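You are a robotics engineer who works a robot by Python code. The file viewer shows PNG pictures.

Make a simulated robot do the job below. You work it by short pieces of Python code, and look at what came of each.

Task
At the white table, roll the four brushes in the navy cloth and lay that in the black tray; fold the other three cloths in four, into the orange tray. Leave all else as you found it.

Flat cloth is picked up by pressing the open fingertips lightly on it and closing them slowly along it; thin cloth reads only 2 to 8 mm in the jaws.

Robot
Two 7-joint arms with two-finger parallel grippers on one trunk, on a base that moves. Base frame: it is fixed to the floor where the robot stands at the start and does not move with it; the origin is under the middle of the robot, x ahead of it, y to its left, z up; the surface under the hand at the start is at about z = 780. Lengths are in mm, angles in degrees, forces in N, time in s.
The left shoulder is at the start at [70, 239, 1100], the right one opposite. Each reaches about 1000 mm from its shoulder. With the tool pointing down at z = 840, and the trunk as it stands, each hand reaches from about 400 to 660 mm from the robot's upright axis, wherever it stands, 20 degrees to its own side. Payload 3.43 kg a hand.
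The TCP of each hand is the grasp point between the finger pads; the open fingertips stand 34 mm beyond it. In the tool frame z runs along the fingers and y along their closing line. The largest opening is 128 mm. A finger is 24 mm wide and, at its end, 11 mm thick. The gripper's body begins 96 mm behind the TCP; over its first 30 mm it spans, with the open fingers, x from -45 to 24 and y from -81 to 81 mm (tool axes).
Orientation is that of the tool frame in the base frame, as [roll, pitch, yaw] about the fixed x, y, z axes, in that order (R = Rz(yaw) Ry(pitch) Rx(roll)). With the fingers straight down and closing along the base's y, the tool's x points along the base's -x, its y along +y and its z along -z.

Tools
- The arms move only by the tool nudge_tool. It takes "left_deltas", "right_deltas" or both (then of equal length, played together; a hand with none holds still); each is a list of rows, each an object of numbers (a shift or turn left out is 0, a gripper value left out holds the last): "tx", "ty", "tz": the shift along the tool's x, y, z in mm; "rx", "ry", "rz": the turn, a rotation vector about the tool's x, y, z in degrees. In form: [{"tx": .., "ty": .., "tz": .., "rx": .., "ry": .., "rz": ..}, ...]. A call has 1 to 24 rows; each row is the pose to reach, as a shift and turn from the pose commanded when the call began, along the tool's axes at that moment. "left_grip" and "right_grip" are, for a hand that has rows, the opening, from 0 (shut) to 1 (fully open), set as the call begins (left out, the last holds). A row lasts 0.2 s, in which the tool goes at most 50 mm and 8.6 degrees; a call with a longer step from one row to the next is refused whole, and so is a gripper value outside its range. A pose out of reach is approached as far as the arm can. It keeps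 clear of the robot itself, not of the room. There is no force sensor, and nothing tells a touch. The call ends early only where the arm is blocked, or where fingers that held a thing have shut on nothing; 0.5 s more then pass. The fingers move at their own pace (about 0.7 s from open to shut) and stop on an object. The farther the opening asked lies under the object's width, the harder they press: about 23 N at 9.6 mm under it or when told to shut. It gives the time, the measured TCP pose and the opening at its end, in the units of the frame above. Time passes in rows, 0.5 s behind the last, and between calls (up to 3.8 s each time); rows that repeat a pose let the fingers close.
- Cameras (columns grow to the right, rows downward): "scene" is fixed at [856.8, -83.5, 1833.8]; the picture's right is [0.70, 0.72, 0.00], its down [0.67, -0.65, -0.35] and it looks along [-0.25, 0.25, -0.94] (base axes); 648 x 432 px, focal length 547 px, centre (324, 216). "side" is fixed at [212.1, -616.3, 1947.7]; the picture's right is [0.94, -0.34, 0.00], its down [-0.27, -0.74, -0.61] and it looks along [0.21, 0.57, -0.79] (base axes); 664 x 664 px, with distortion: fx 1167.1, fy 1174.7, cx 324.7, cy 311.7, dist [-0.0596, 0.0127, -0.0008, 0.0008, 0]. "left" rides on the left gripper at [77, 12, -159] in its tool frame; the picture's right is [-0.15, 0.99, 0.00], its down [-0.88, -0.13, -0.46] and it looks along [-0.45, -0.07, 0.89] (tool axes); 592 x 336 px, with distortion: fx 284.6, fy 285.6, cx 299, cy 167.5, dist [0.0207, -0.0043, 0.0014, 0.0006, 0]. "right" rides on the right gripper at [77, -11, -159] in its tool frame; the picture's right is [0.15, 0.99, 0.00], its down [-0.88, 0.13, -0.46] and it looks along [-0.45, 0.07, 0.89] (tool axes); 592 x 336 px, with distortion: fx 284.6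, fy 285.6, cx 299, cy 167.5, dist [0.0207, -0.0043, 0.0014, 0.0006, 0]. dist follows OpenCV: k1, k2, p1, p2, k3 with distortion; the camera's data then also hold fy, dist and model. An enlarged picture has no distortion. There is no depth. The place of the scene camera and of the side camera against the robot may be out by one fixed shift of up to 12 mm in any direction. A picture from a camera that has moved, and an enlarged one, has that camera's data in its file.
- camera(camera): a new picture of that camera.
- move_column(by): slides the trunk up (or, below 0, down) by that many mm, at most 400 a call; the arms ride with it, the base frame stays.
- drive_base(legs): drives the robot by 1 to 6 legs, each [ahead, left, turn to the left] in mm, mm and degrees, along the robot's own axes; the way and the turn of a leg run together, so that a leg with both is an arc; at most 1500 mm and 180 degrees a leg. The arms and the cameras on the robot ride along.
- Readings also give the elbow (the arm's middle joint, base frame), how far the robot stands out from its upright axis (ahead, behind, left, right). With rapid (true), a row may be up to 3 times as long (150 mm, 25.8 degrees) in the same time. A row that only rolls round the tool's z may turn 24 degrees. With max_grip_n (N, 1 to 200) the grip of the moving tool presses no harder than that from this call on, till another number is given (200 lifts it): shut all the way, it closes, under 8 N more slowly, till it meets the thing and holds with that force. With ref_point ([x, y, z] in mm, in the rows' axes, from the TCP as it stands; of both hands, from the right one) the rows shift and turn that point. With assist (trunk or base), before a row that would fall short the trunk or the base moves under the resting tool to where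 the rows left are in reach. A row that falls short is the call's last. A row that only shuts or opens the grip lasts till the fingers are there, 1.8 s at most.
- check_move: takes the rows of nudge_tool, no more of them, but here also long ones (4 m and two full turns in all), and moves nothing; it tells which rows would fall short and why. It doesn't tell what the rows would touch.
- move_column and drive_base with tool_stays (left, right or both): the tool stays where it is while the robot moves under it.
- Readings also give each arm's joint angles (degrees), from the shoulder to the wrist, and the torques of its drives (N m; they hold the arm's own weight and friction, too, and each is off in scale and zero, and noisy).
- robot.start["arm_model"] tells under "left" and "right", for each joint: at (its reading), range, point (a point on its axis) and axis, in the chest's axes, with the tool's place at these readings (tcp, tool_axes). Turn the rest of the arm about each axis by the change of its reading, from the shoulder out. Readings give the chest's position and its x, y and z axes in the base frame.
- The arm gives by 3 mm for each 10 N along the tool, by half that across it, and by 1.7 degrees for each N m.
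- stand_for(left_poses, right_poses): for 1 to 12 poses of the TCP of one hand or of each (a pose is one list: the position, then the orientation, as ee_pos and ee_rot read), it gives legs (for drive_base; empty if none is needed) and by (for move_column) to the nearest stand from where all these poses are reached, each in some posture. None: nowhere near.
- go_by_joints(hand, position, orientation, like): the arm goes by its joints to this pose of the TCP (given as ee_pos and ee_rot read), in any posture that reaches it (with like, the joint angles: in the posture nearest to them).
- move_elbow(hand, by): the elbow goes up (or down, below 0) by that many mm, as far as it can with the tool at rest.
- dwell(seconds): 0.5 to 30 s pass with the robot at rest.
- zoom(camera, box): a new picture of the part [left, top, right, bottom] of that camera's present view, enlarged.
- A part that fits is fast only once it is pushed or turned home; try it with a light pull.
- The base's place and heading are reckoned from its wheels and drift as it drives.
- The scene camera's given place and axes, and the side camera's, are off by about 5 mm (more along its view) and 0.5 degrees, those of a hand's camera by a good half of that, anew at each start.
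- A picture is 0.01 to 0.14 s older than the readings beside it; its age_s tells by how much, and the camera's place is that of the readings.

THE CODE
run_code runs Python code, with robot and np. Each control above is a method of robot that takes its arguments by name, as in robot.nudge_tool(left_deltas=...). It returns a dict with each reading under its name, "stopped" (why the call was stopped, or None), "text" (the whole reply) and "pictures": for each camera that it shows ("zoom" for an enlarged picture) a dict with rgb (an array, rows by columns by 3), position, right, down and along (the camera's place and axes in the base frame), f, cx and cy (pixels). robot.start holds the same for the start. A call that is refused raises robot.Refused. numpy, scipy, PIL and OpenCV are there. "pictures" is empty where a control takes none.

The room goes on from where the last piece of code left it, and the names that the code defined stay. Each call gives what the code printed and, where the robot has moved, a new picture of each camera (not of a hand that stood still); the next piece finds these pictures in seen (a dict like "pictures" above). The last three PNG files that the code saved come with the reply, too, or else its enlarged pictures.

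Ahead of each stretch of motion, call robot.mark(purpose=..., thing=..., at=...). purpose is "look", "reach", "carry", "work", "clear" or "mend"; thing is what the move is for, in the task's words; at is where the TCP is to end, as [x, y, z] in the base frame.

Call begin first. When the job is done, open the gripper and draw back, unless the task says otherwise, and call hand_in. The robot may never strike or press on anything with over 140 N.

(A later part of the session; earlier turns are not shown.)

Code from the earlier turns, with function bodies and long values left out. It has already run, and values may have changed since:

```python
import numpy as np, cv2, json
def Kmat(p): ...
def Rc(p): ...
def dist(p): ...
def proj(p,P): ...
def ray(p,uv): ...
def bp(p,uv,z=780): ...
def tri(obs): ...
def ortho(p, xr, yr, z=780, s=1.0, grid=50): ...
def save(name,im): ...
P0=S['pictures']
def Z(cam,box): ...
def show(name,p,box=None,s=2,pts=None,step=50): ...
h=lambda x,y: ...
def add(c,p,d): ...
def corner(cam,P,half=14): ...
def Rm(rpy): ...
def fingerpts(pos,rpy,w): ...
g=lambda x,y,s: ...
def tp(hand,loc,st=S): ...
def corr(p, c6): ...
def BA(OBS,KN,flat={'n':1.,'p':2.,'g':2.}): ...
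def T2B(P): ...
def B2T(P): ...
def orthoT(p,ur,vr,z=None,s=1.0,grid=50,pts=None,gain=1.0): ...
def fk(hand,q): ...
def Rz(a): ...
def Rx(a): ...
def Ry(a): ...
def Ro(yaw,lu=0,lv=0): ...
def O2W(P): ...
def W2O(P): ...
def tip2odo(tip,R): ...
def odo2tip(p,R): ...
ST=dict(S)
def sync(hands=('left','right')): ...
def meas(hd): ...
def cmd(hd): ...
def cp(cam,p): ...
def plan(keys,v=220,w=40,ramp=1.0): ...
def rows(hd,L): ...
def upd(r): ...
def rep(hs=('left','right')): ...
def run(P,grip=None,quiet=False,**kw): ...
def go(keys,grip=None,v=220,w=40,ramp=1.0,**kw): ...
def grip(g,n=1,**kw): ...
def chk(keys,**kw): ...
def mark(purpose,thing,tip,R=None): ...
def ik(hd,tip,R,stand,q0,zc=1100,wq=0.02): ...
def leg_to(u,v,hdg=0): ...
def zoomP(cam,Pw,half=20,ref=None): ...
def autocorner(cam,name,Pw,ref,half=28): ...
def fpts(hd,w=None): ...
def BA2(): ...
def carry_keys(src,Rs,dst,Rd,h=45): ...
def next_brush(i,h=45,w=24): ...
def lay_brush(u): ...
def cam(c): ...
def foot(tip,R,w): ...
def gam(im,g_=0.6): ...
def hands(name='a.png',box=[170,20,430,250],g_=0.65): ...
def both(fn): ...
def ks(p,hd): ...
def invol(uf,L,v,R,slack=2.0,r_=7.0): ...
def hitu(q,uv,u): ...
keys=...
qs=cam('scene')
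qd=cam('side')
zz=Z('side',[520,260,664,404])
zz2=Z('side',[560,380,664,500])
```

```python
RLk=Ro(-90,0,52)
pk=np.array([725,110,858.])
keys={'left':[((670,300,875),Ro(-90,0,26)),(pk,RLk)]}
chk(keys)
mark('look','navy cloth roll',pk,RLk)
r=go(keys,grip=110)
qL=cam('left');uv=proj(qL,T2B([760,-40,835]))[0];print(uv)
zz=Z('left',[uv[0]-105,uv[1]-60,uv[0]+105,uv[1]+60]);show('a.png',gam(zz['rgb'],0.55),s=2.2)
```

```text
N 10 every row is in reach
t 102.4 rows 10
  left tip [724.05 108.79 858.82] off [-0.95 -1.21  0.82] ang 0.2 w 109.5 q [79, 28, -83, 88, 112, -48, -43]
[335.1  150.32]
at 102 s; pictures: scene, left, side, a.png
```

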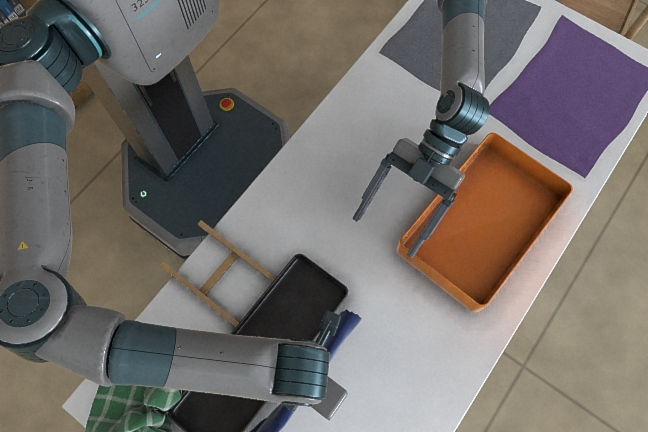

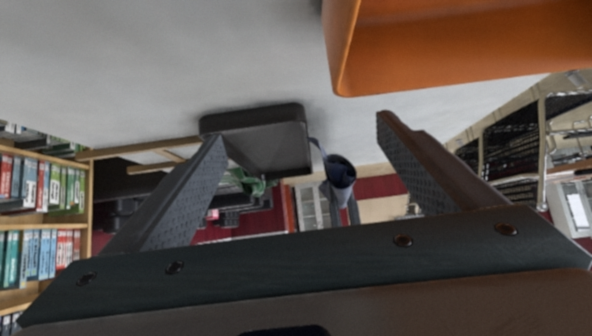

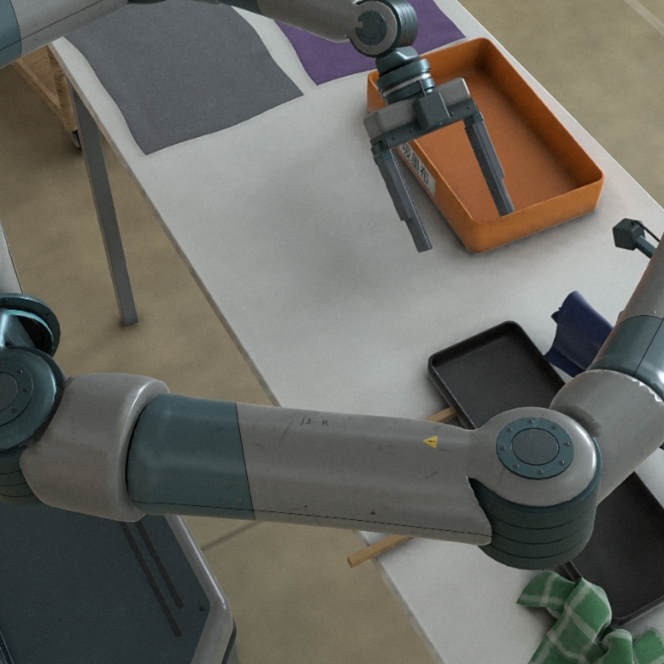

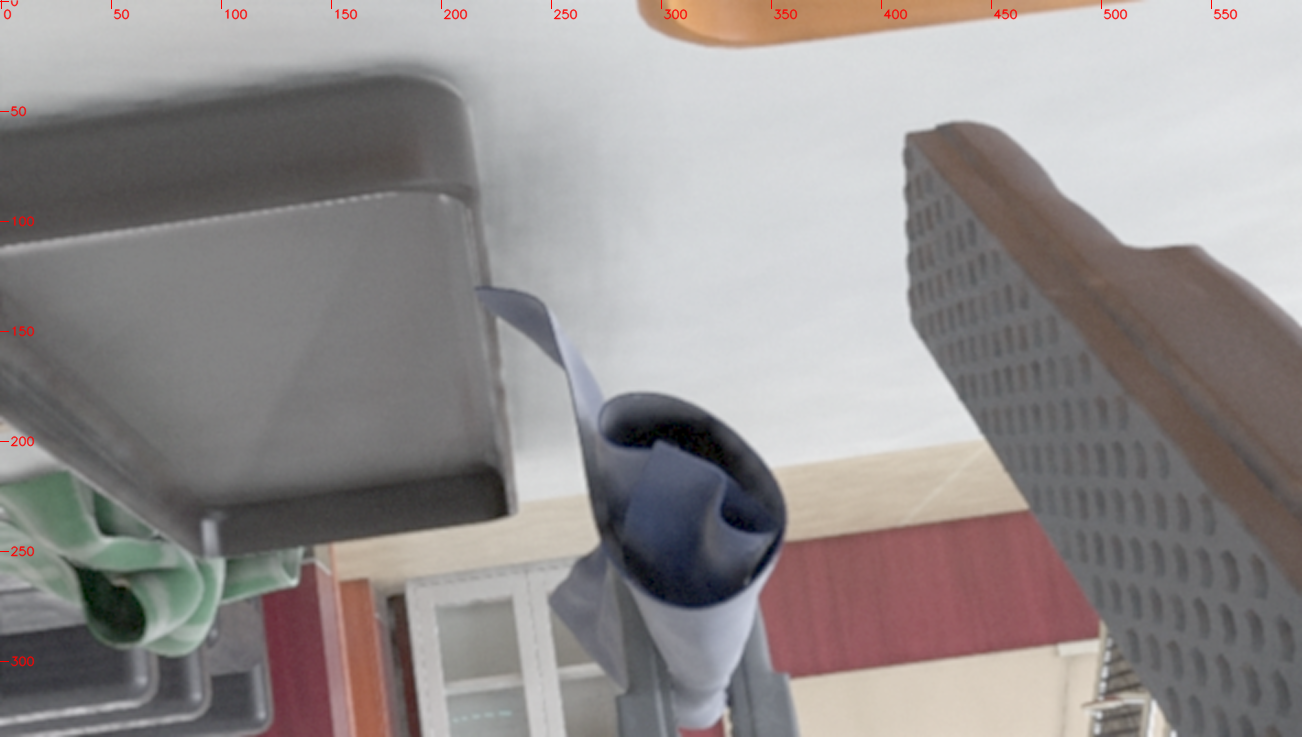

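```python
def planeV(p,v,ur,zr,s=5,grid=10,gain=1.8):
    us=ur[0]+np.arange(int((ur[1]-ur[0])*s))/s;zs_=zr[1]-np.arange(int((zr[1]-zr[0])*s))/s
    Zz,U=np.meshgrid(zs_,us,indexing='ij')
    uv=proj(p,T2B(np.stack([U,np.full_like(U,v),Zz],-1).reshape(-1,3))).reshape(U.shape+(2,)).astype(np.float32)
    im=gam(cv2.remap(np.ascontiguousarray(p['rgb']),uv[...,0],uv[...,1],cv2.INTER_CUBIC),1/gain);ov=im.copy()
    for u in range(int(np.ceil(ur[0]/grid))*grid,int(ur[1]),grid): c=int((u-ur[0])*s);cv2.line(ov,(c,0),(c,im.shape[0]),(255,255,0),1)
    for z in range(int(np.ceil(zr[0]/grid))*grid,int(zr[1]),grid): r_=int((zr[1]-z)*s);cv2.line(ov,(0,r_),(im.shape[1],r_),(255,255,0),1)
    im=cv2.addWeighted(ov,.2,im,.8,0)
    for u in range(int(np.ceil(ur[0]/20))*20,int(ur[1]),20): cv2.putText(im,str(u),(int((u-ur[0])*s)+2,10),0,.38,(255,0,0),1,cv2.LINE_AA)
    for z in range(int(np.ceil(zr[0]/20))*20,int(zr[1]),20): cv2.putText(im,str(z),(2,int((zr[1]-z)*s)-2),0,.38,(255,0,0),1,cv2.LINE_AA)
    return im
zz=Z('left',[285,110,385,215]);q=cp('left',zz);print(B2T(q['position']))
save('a.png',np.hstack([planeV(q,-38,(700,810),(770,900),s=6),planeV(q,-187,(700,810),(770,900),s=6)]))
X,e=tri([(q,proj(q,T2B([0,0,0]))[0])]) if False else (None,None)
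```

```text
[735.62 306.89 919.66]
at 102 s; pictures: a.png
```

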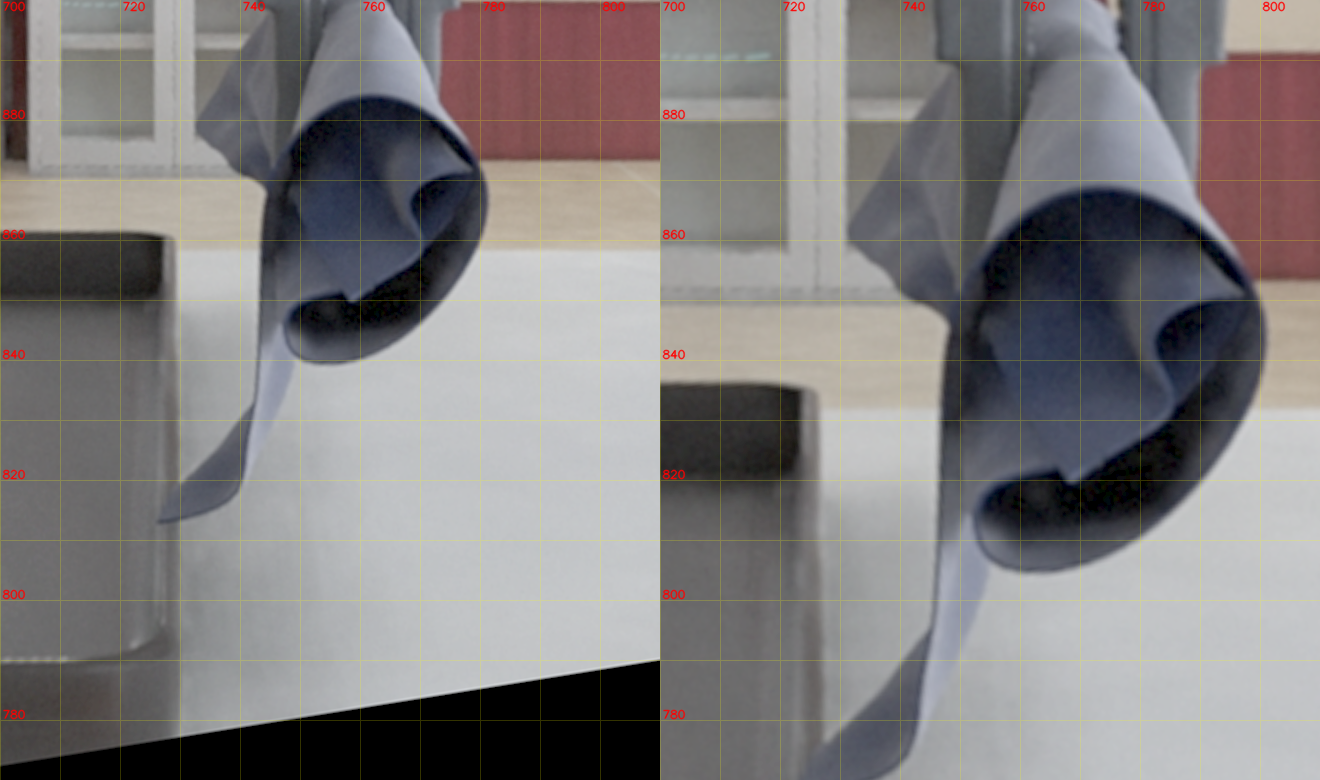

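```python
R0=Ro(-90.5)
mark('mend','navy cloth roll',(703,-187,827),R0)
r=go({'right':[((782,-187,843),R0,70),((786,-187,829),R0,60),((770,-187,827),R0,60),((703,-187,827),R0,60)]})
def endview(name,uc,zc=825,half=65):
    q=cam('left');uv=proj(q,T2B([uc,-38,zc]))[0]
    zz=Z('left',[uv[0]-half,uv[1]-half*.85,uv[0]+half,uv[1]+half*.85]);q=cp('left',zz)
    save(name,planeV(q,-38,(uc-75,uc+75),(765,895),s=6))
endview('a.png',700)
save('b.png',orthoT(cam('scene'),(360,860),(-500,80),z=800,s=1.6,gain=1.5))
```

```text
t 105.4 rows 11
  right tip [ 702.45 -187.96  827.7 ] off [-0.55 -0.96  0.7 ] ang 0.2 w 14.7 q [98, 52, -102, 91, -85, 84, -51]
at 106 s; pictures: scene, right, side, a.png, b.png
```

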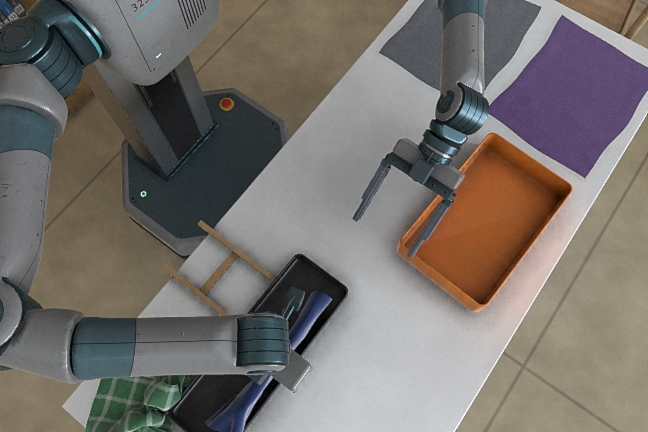

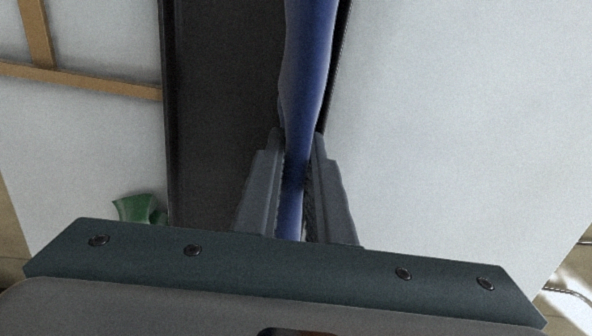

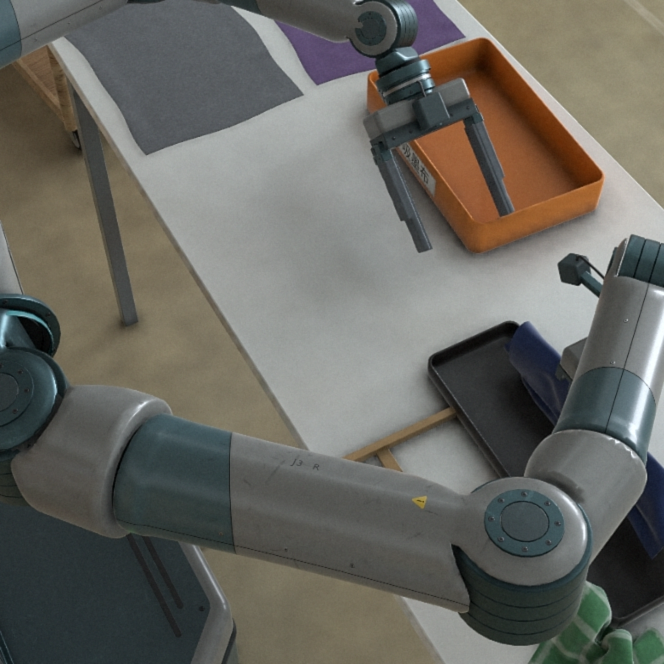

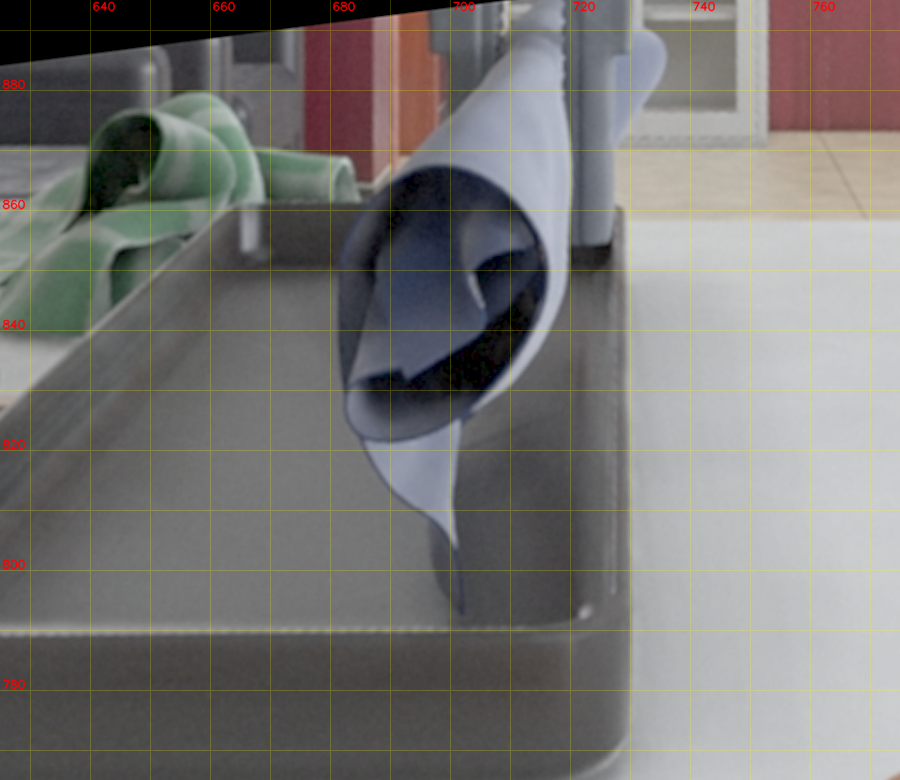

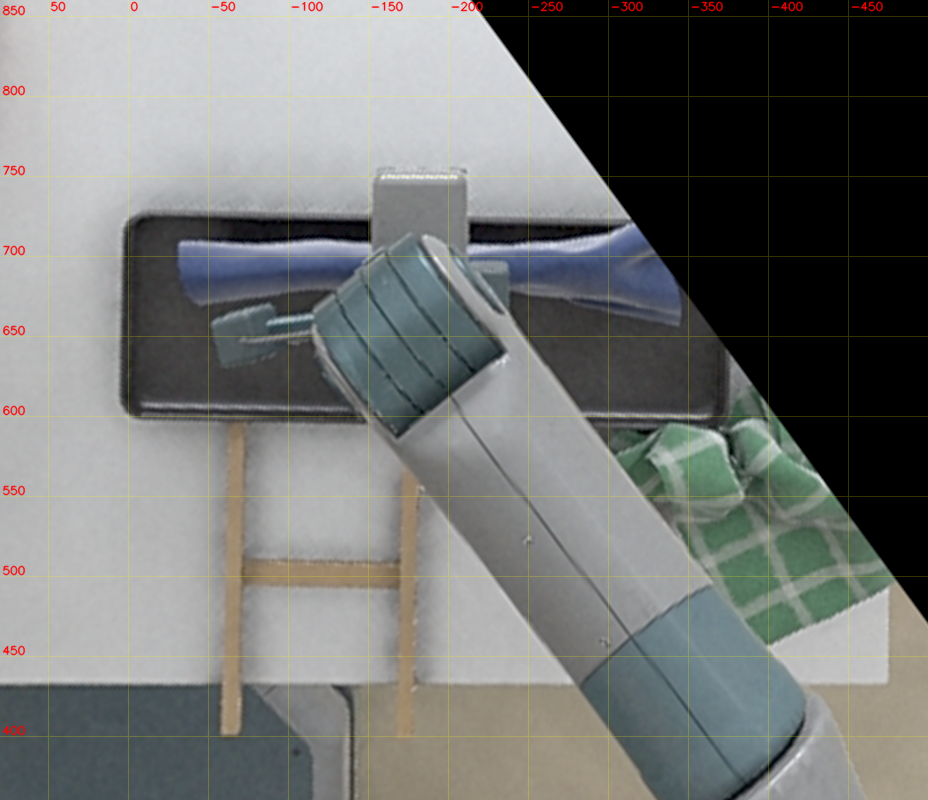

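```python
mark('carry','navy cloth roll',(646,-187,794),Ro(-90.5,26))
r=go({'right':[((685,-187,820),R0,55),((665,-187,803),Ro(-90.5,6),55),((646,-187,794),Ro(-90.5,26),45)]},w=30)
endview('a.png',660)
save('b.png',gam(Z('scene',[170,245,380,432])['rgb'],0.55))
```

```text
t 108.9 rows 9
  right tip [ 645.29 -187.04  794.89] off [-0.71 -0.04  0.89] ang 0.2 w 14.7 q [94, 44, -106, 76, -71, 99, -59]
at 109 s; pictures: scene, right, side, a.png, b.png
```

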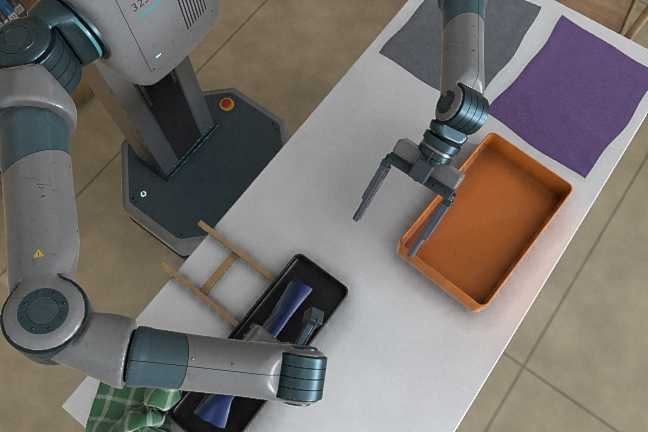

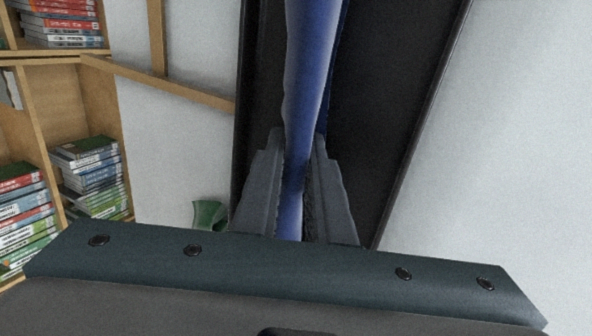

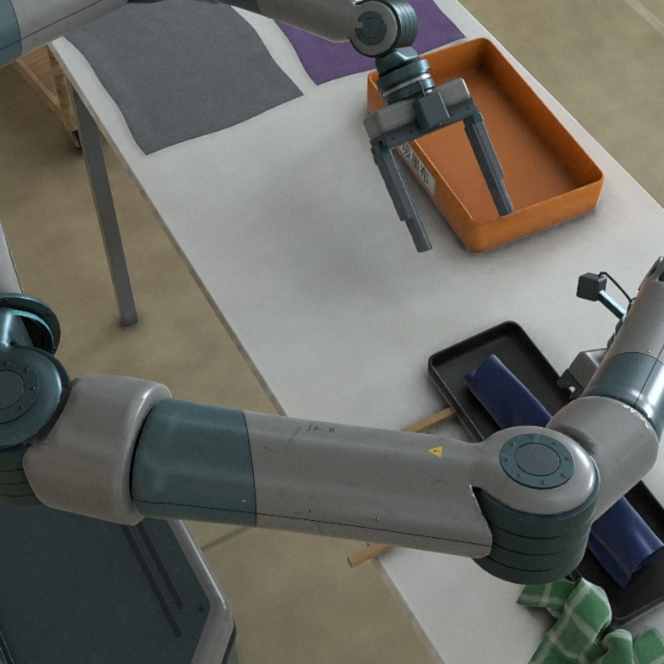

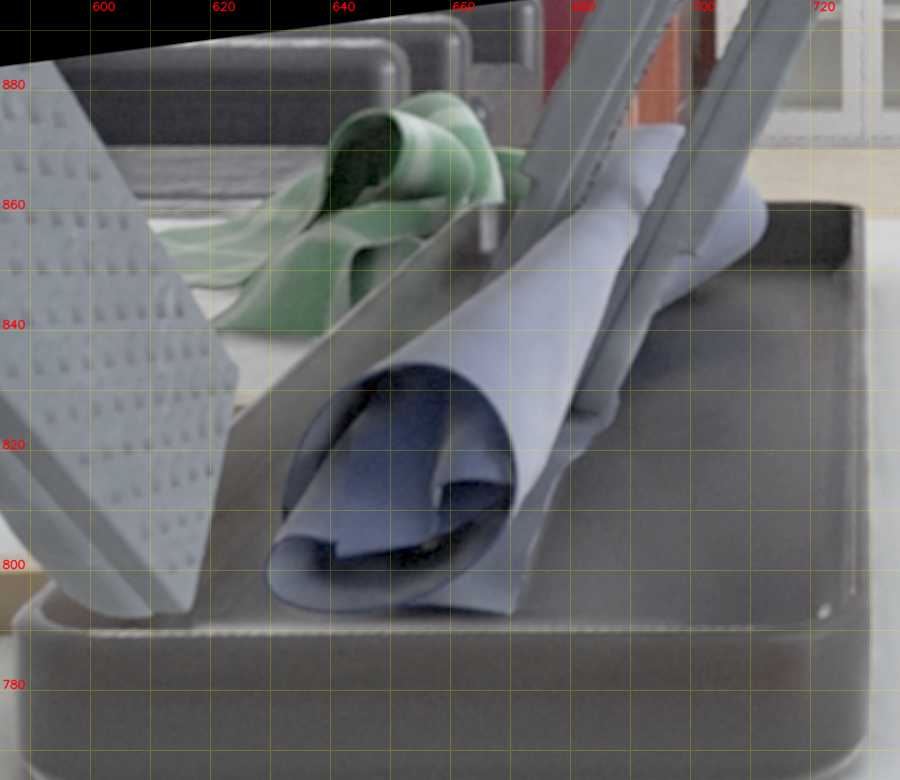

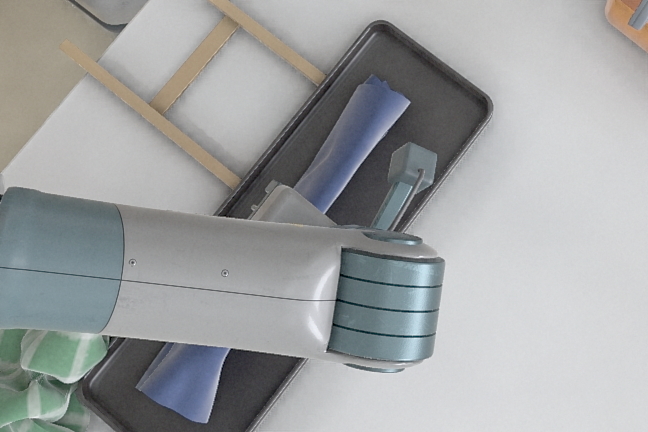

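```python
mark('clear','navy cloth roll',(646,-187,794),Ro(-90.5,26))
r=grip({'right':28})
endview('a.png',660)
save('b.png',gam(Z('scene',[170,245,380,432])['rgb'],0.55))
save('c.png',gam(Z('right',[150,0,450,230])['rgb'],0.55))
```

```text
t 109.5 rows 1
  right tip [ 646.08 -186.57  797.09] off [0.08 0.43 3.09] ang 0.2 w 26.9 q [94, 44, -106, 76, -71, 100, -59]
at 110 s; pictures: scene, right, side, a.png, b.png, c.png
```

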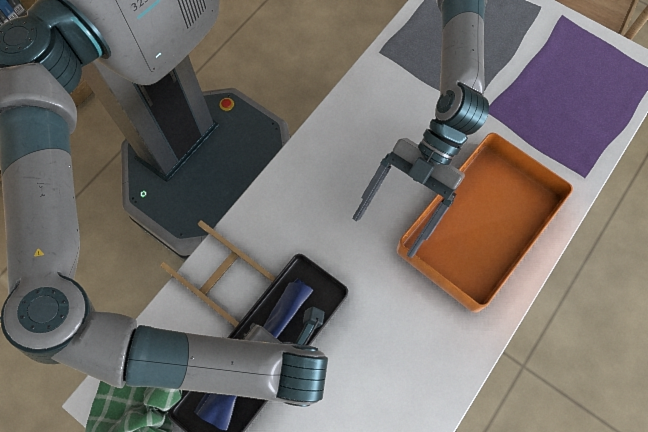

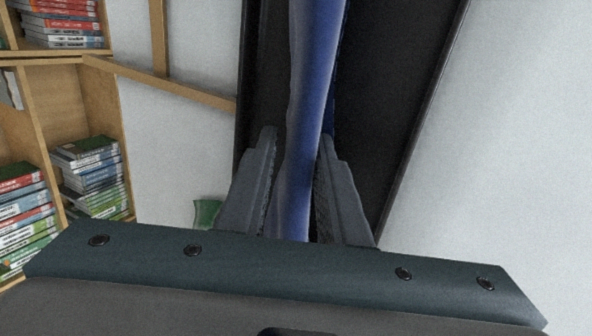

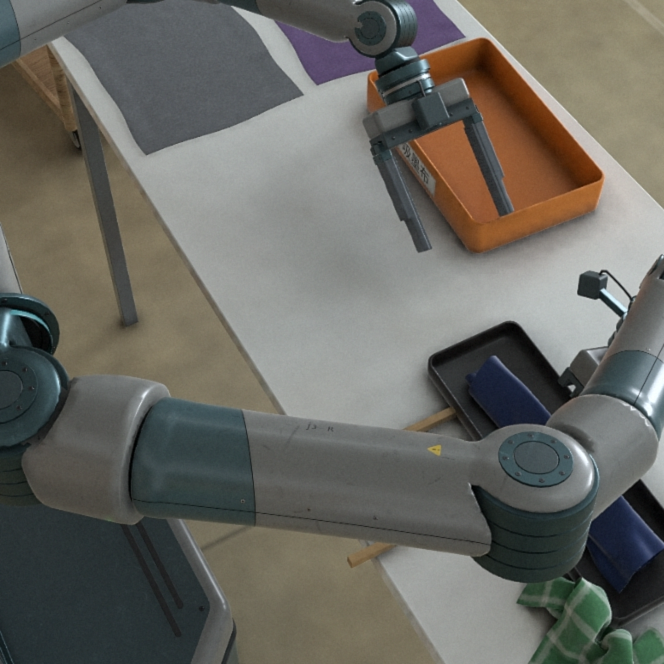

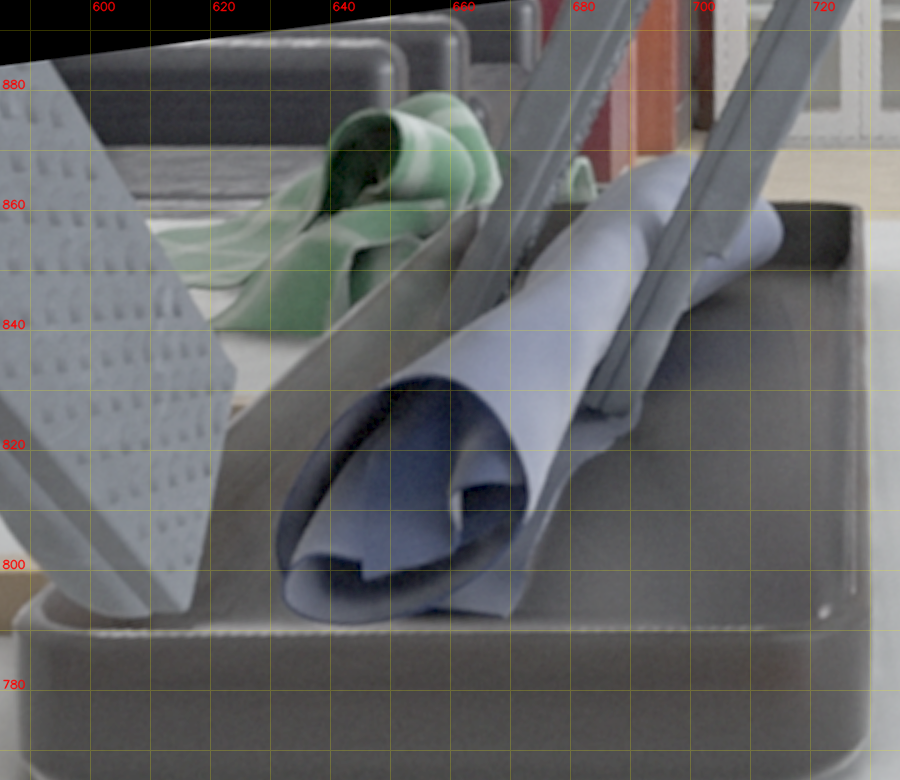

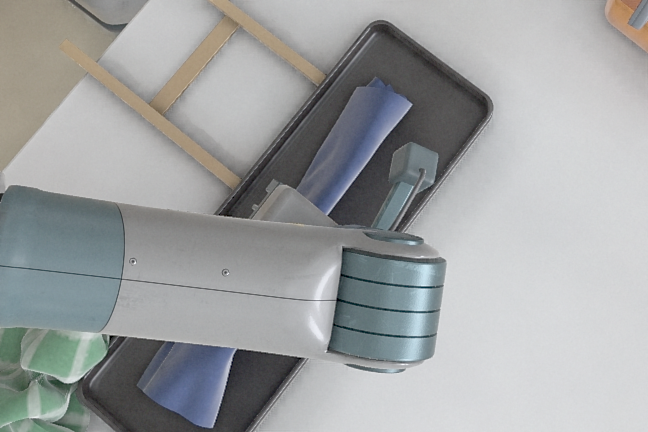

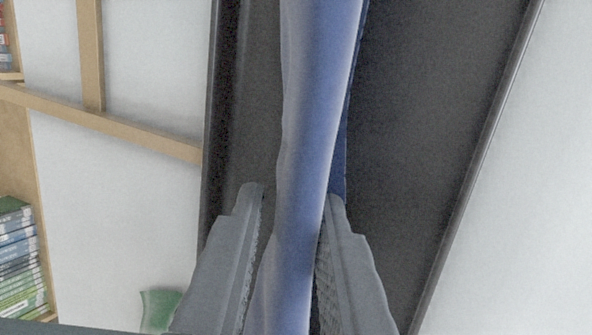

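```python
Rw=Ro(-90.5,26)
mark('clear','navy cloth roll',(700,-187,862),Ro(-90.5,12))
r=go({'right':[((647,-187,801),Rw,25),((662,-187,813),Rw,35),((686,-187,836),Rw,45),((700,-187,862),Ro(-90.5,14),80)]},w=30)
endview('a.png',660)
save('b.png',gam(Z('scene',[170,245,380,432])['rgb'],0.55))
save('c.png',gam(Z('right',[100,0,450,230])['rgb'],0.55))
```

```text
t 112.7 rows 12
  right tip [ 699.47 -186.35  862.22] off [-0.53  0.65  0.22] ang 0.1 w 27.7 q [100, 44, -103, 76, -75, 98, -59]
at 113 s; pictures: scene, right, side, a.png, b.png, c.png
```

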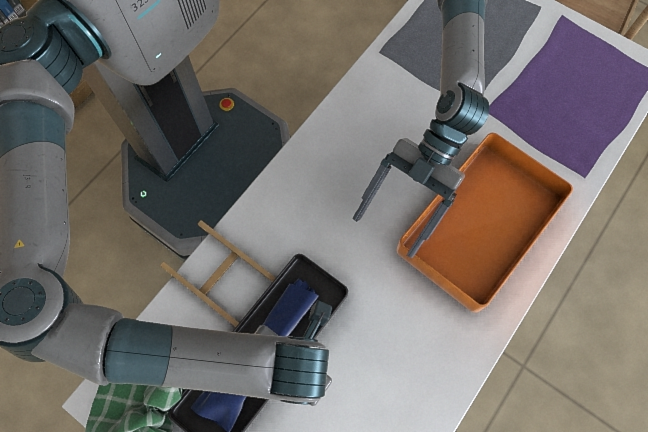

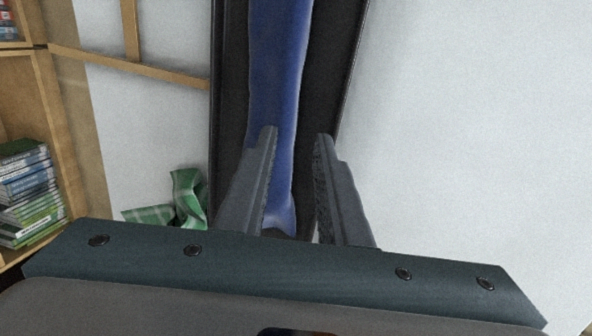

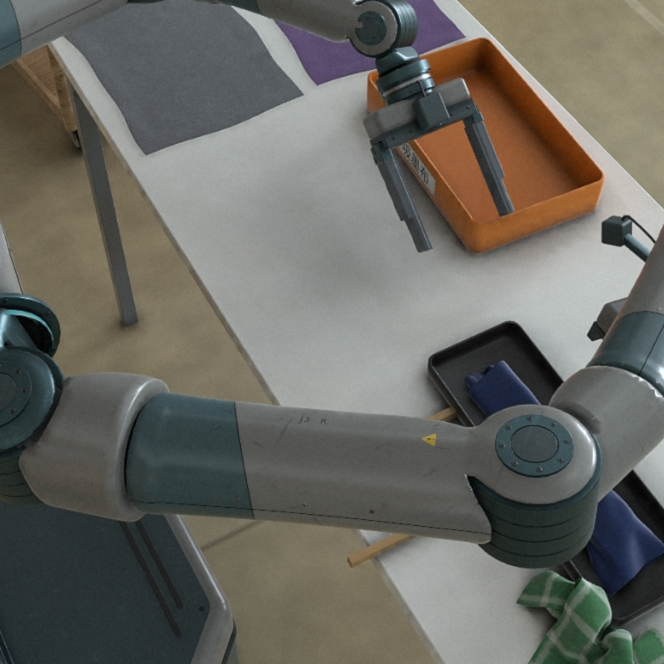

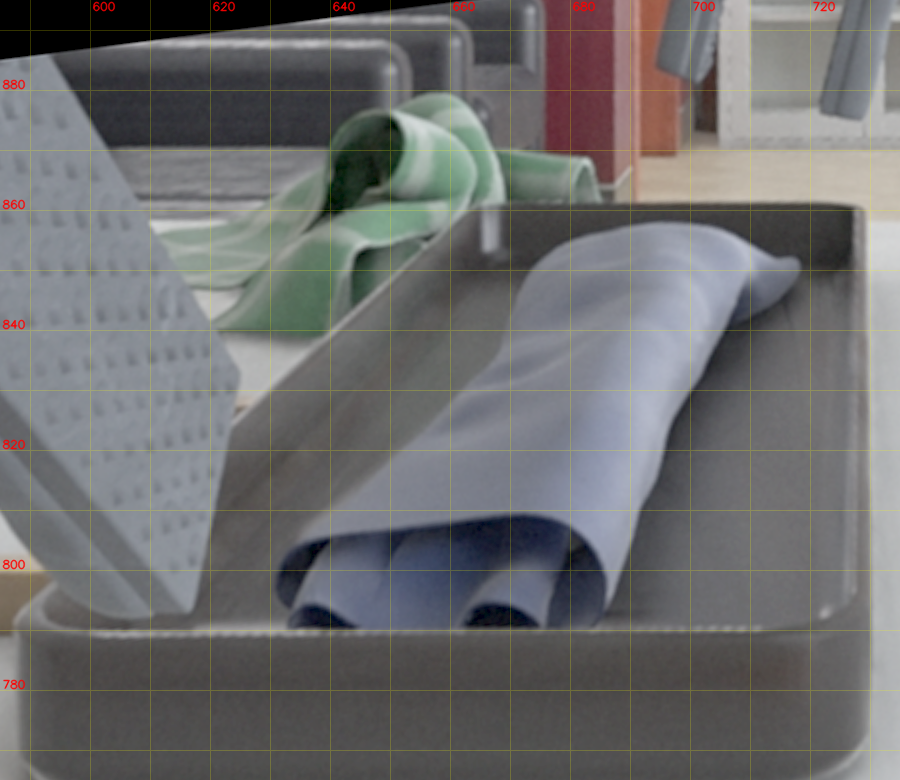

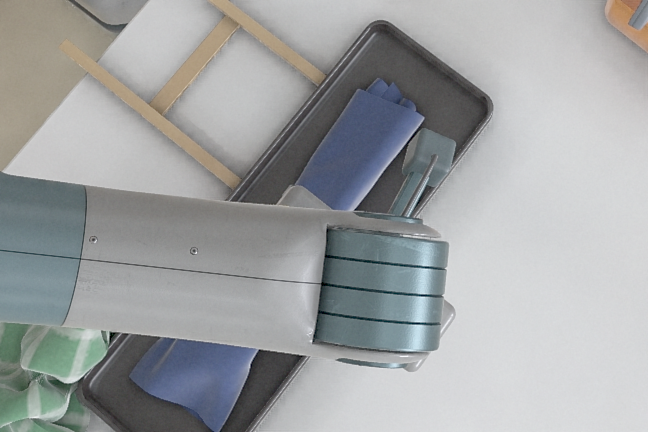

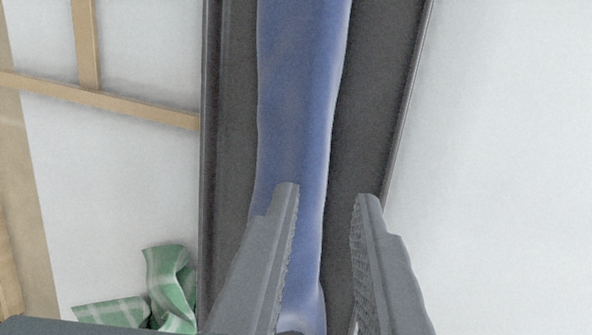

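```python
qs=cam('scene')
a=orthoT(cp('scene',P0['scene']),(380,850),(-400,30),z=805,s=1.7,gain=1.5,grid=25);b=orthoT(qs,(380,850),(-400,30),z=805,s=1.7,gain=1.5,grid=25)
save('a.png',np.hstack([a,b]))
def edge_u(q,v,u0,u1,z):
    us=np.arange(u0,u1,0.25);uv=proj(q,T2B(np.c_[us,np.full_like(us,v),np.full_like(us,z)])).astype(np.float32)
    g_=cv2.remap(np.ascontiguousarray(q['rgb']),uv[None,:,0],uv[None,:,1],cv2.INTER_LINEAR)[0].astype(float).mean(1)
    d=np.abs(np.gradient(cv2.GaussianBlur(g_[None],(0,0),3)[0]));return us[np.argmax(d)]
q0=cp('scene',P0['scene'])
print([(v,edge_u(q0,v,805,845,805)) for v in(-25,-60,-100,-220)])
print([(v,edge_u(qs,v,712,745,805)) for v in(-25,-50,-280,-300)])
```

```text
[(-25, np.float64(827.75)), (-60, np.float64(826.5)), (-100, np.float64(824.75)), (-220, np.float64(820.75))]
[(-25, np.float64(726.5)), (-50, np.float64(721.0)), (-280, np.float64(724.25)), (-300, np.float64(742.75))]
at 113 s; pictures: a.png
```

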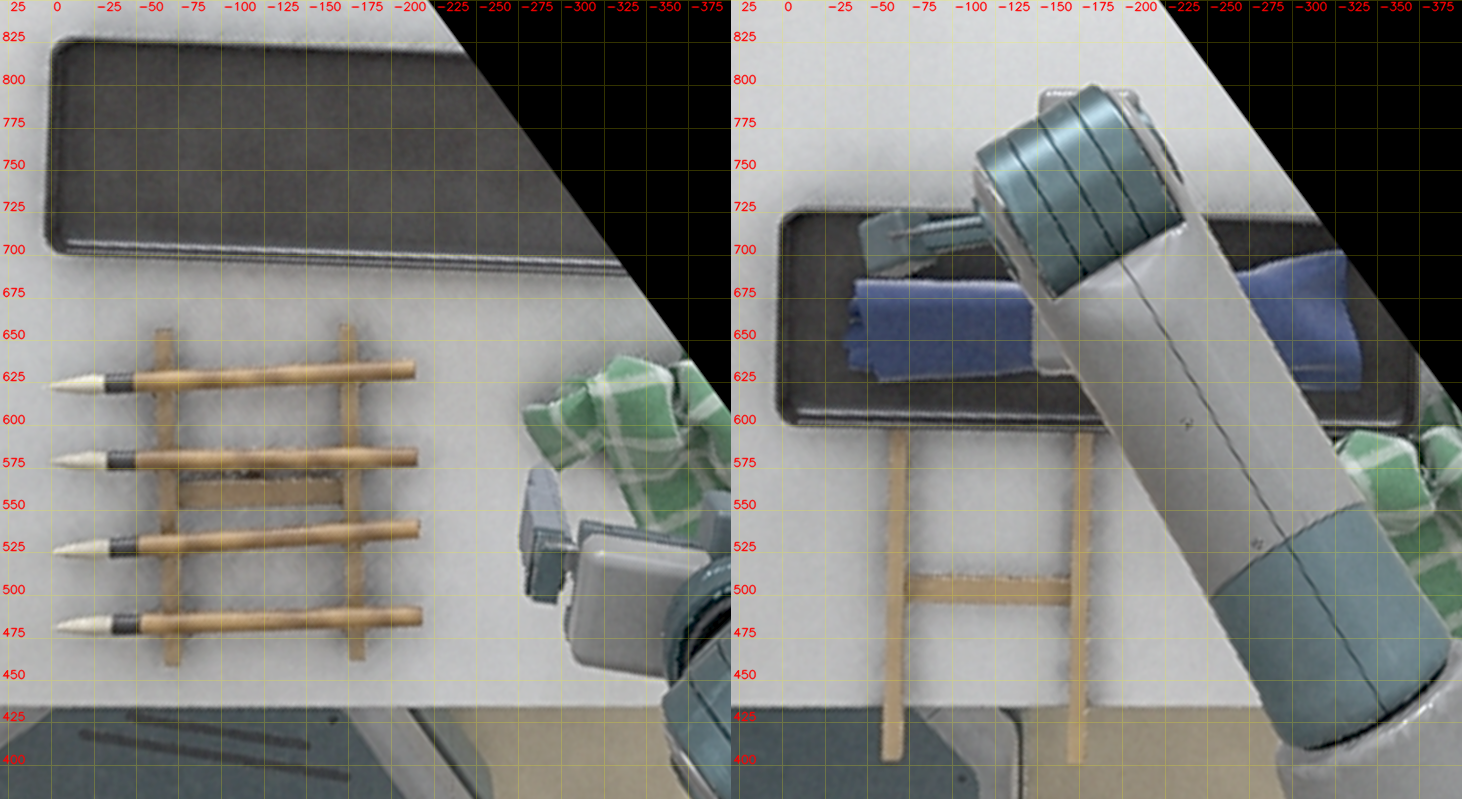

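```python
gt=np.array([723.3,-187,796])
mark('mend','black tray',gt,R0)
r=go({'right':[(gt+[-2,0,30],Ro(-90.5,2),110),(gt+[0,0,15],R0,70),(gt,R0,45)]},grip=22)
r=grip({'right':0},max_grip_n=10)
save('a.png',gam(Z('right',[150,0,450,230])['rgb'],0.55))
assert 2<ST['right_grip_width']<9
R2=Ro(-92.05)
mark('mend','black tray',gt+[97,0,0],R2)
r=go({'right':[(gt+[97,-0.5,0],R2,70)]},ramp=2)
qs=cam('scene');print([(v,edge_u(qs,v,805,845,805)) for v in(-25,-40,-50)])
save('b.png',orthoT(qs,(380,850),(-500,30),z=805,s=1.7,gain=1.5,grid=25))
```

```text
t 114.3 rows 6
  right tip [ 723.13 -186.79  797.  ] off [-0.17  0.21  1.  ] ang 0.1 w 21.7 q [96, 49, -104, 86, -86, 80, -53]
t 116.7 rows 1
  right tip [ 722.14 -187.03  796.8 ] off [-1.16 -0.03  0.8 ] ang 0.1 w 3.9 q [96, 49, -104, 87, -86, 80, -53]
t 118.9 rows 9
  right tip [ 819.72 -187.41  797.  ] off [-0.58  0.09  1.  ] ang 0.3 w 3.9 q [93, 36, -102, 59, -83, 82, -66]
[(-25, np.float64(825.5)), (-40, np.float64(825.5)), (-50, np.float64(825.25))]
at 119 s; pictures: scene, right, side, a.png, b.png
```

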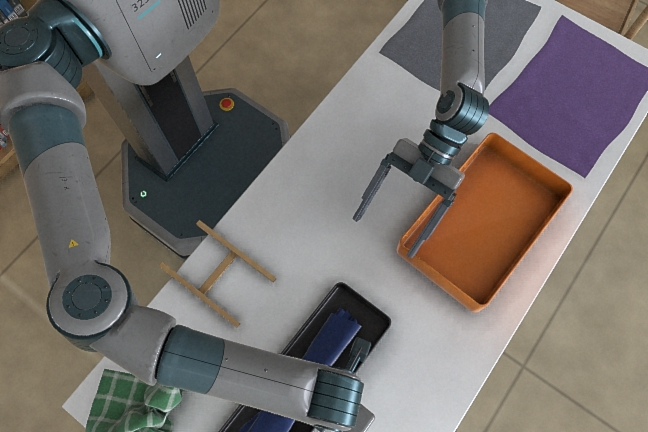

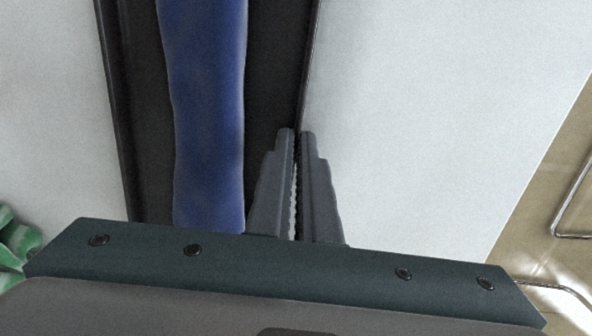

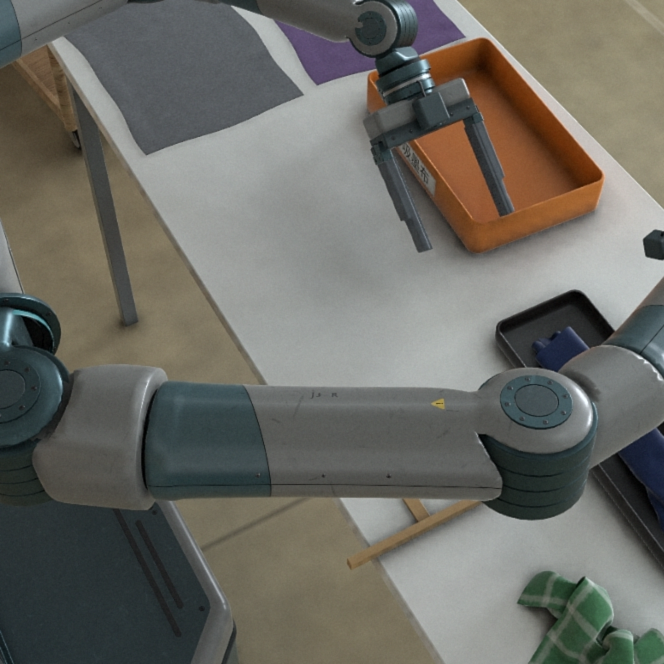

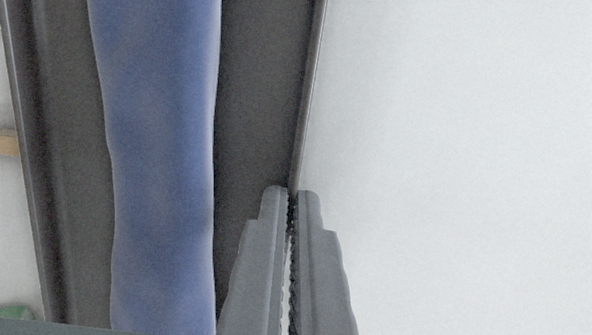

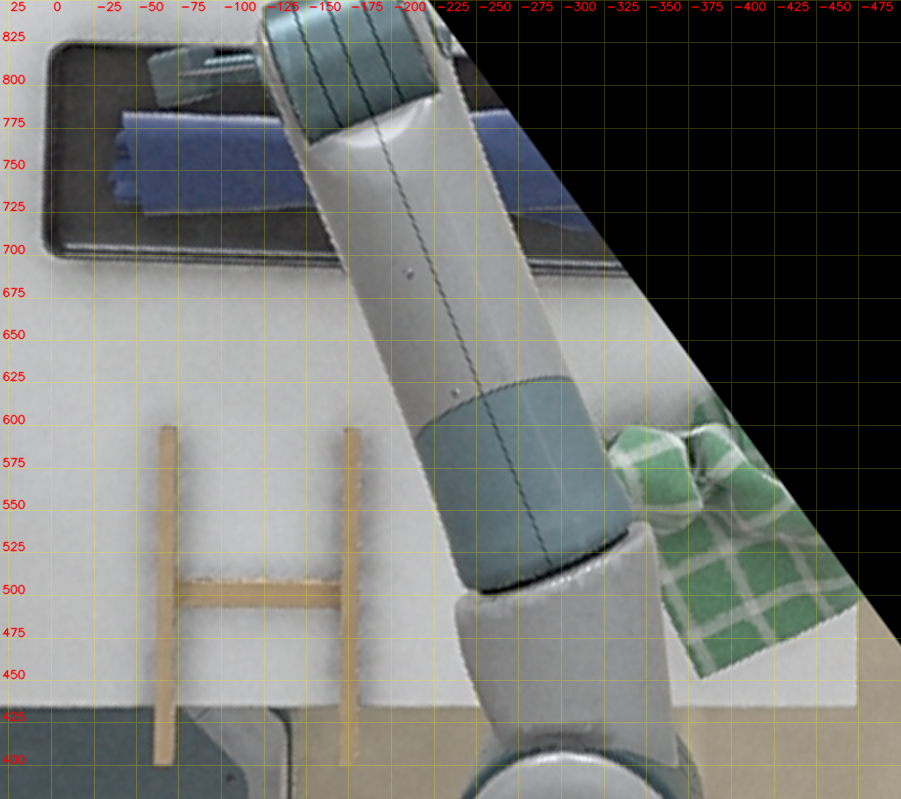

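```python
c,_=cmd('right')
mark('clear','black tray',c+[0,0,40],R2)
grip({'right':20},quiet=True)
Rk=Ro(-90.8);gk=np.array([495.5,-120,781.3])
mark('mend','brush rack',gk,Rk)
r=go({'right':[(c+[0,0,22],R2,110),(c+[-40,8,58],R2),((560,-130,845),Rk),(gk+[2,0,28],Rk,140),(gk+[0,0,12],Rk,70),(gk,Rk,40)]},grip=32)
save('a.png',gam(Z('right',[150,0,450,230])['rgb'],0.7))
```

```text
t 123.9 rows 14
  right tip [ 494.91 -119.71  781.7 ] off [-0.59  0.29  0.4 ] ang 0.2 w 31.9 q [98, 63, -108, 134, -96, 79, -18]
at 124 s; pictures: scene, right, side, a.png
```

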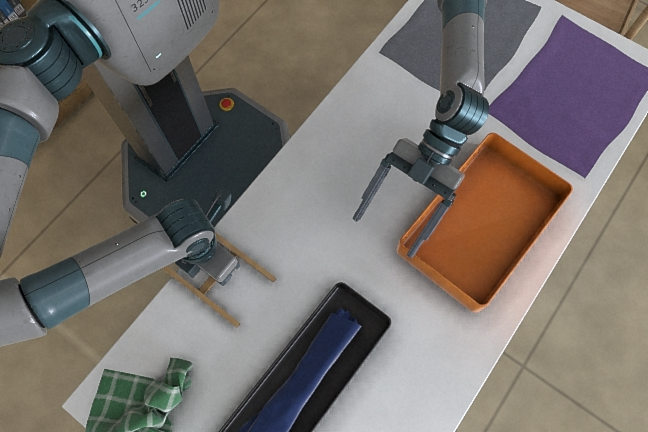

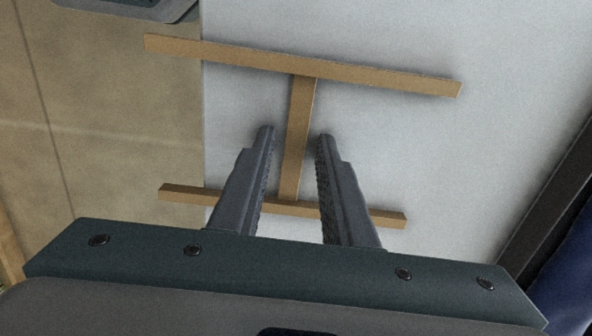

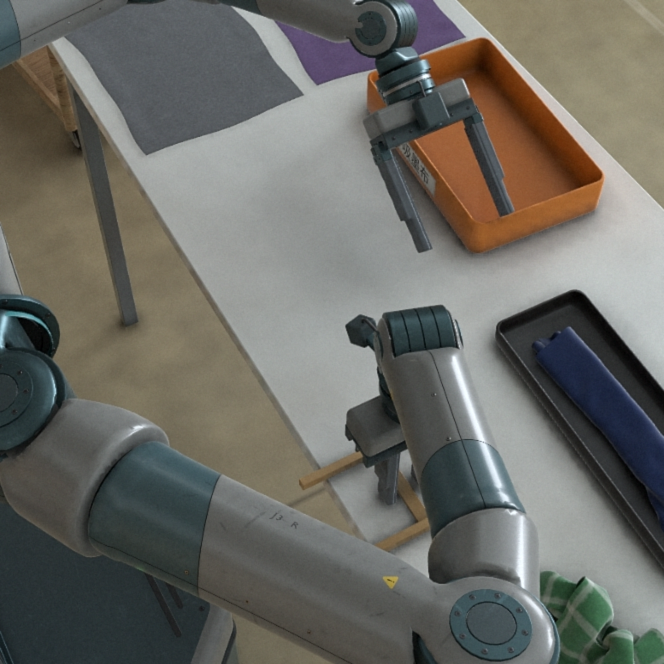

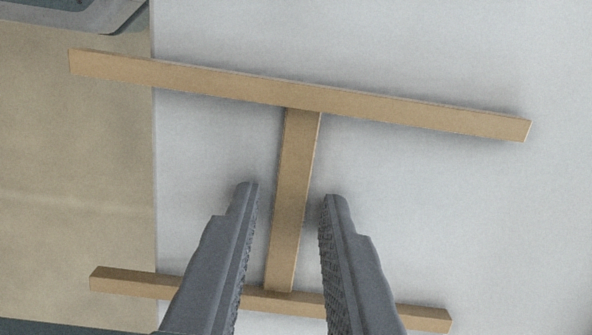

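```python
r=grip({'right':0},max_grip_n=10)
assert 8<ST['right_grip_width']<20
Rk2=Ro(-88.6);gk2=gk+[59.5,-1.0,0]
mark('mend','brush rack',gk2,Rk2)
r=go({'right':[(gk2,Rk2,70)]},ramp=1.5)
mark('clear','brush rack',gk2+[0,0,40],Rk2)
r=grip({'right':30})
qs=cam('scene')
a=orthoT(cp('scene',P0['scene']),(400,850),(-400,30),z=792,s=1.7,gain=1.5,grid=25);b=orthoT(qs,(400,850),(-400,30),z=792,s=1.7,gain=1.5,grid=25)
save('a.png',np.hstack([a,b]))
zg=Z('scene',[60,340,230,432]);save('b.png',orthoT(cp('scene',zg),(410,660),(-500,-240),z=785,s=4,grid=25))
save('c.png',gam(Z('side',[500,540,664,664])['rgb'],0.8))
```

```text
t 125.6 rows 1
  right tip [ 494.97 -119.11  781.6 ] off [-0.53  0.89  0.3 ] ang 0.3 w 15.6 q [98, 63, -108, 134, -95, 79, -19]
t 127.3 rows 6
  right tip [ 554.06 -120.52  781.7 ] off [-0.94  0.48  0.4 ] ang 0.3 w 15.6 q [97, 59, -107, 124, -93, 79, -27]
t 127.8 rows 1
  right tip [ 554.53 -120.41  781.7 ] off [-0.47  0.59  0.4 ] ang 0.3 w 29.6 q [97, 59, -107, 123, -93, 79, -27]
at 128 s; pictures: scene, right, side, a.png, b.png, c.png
```

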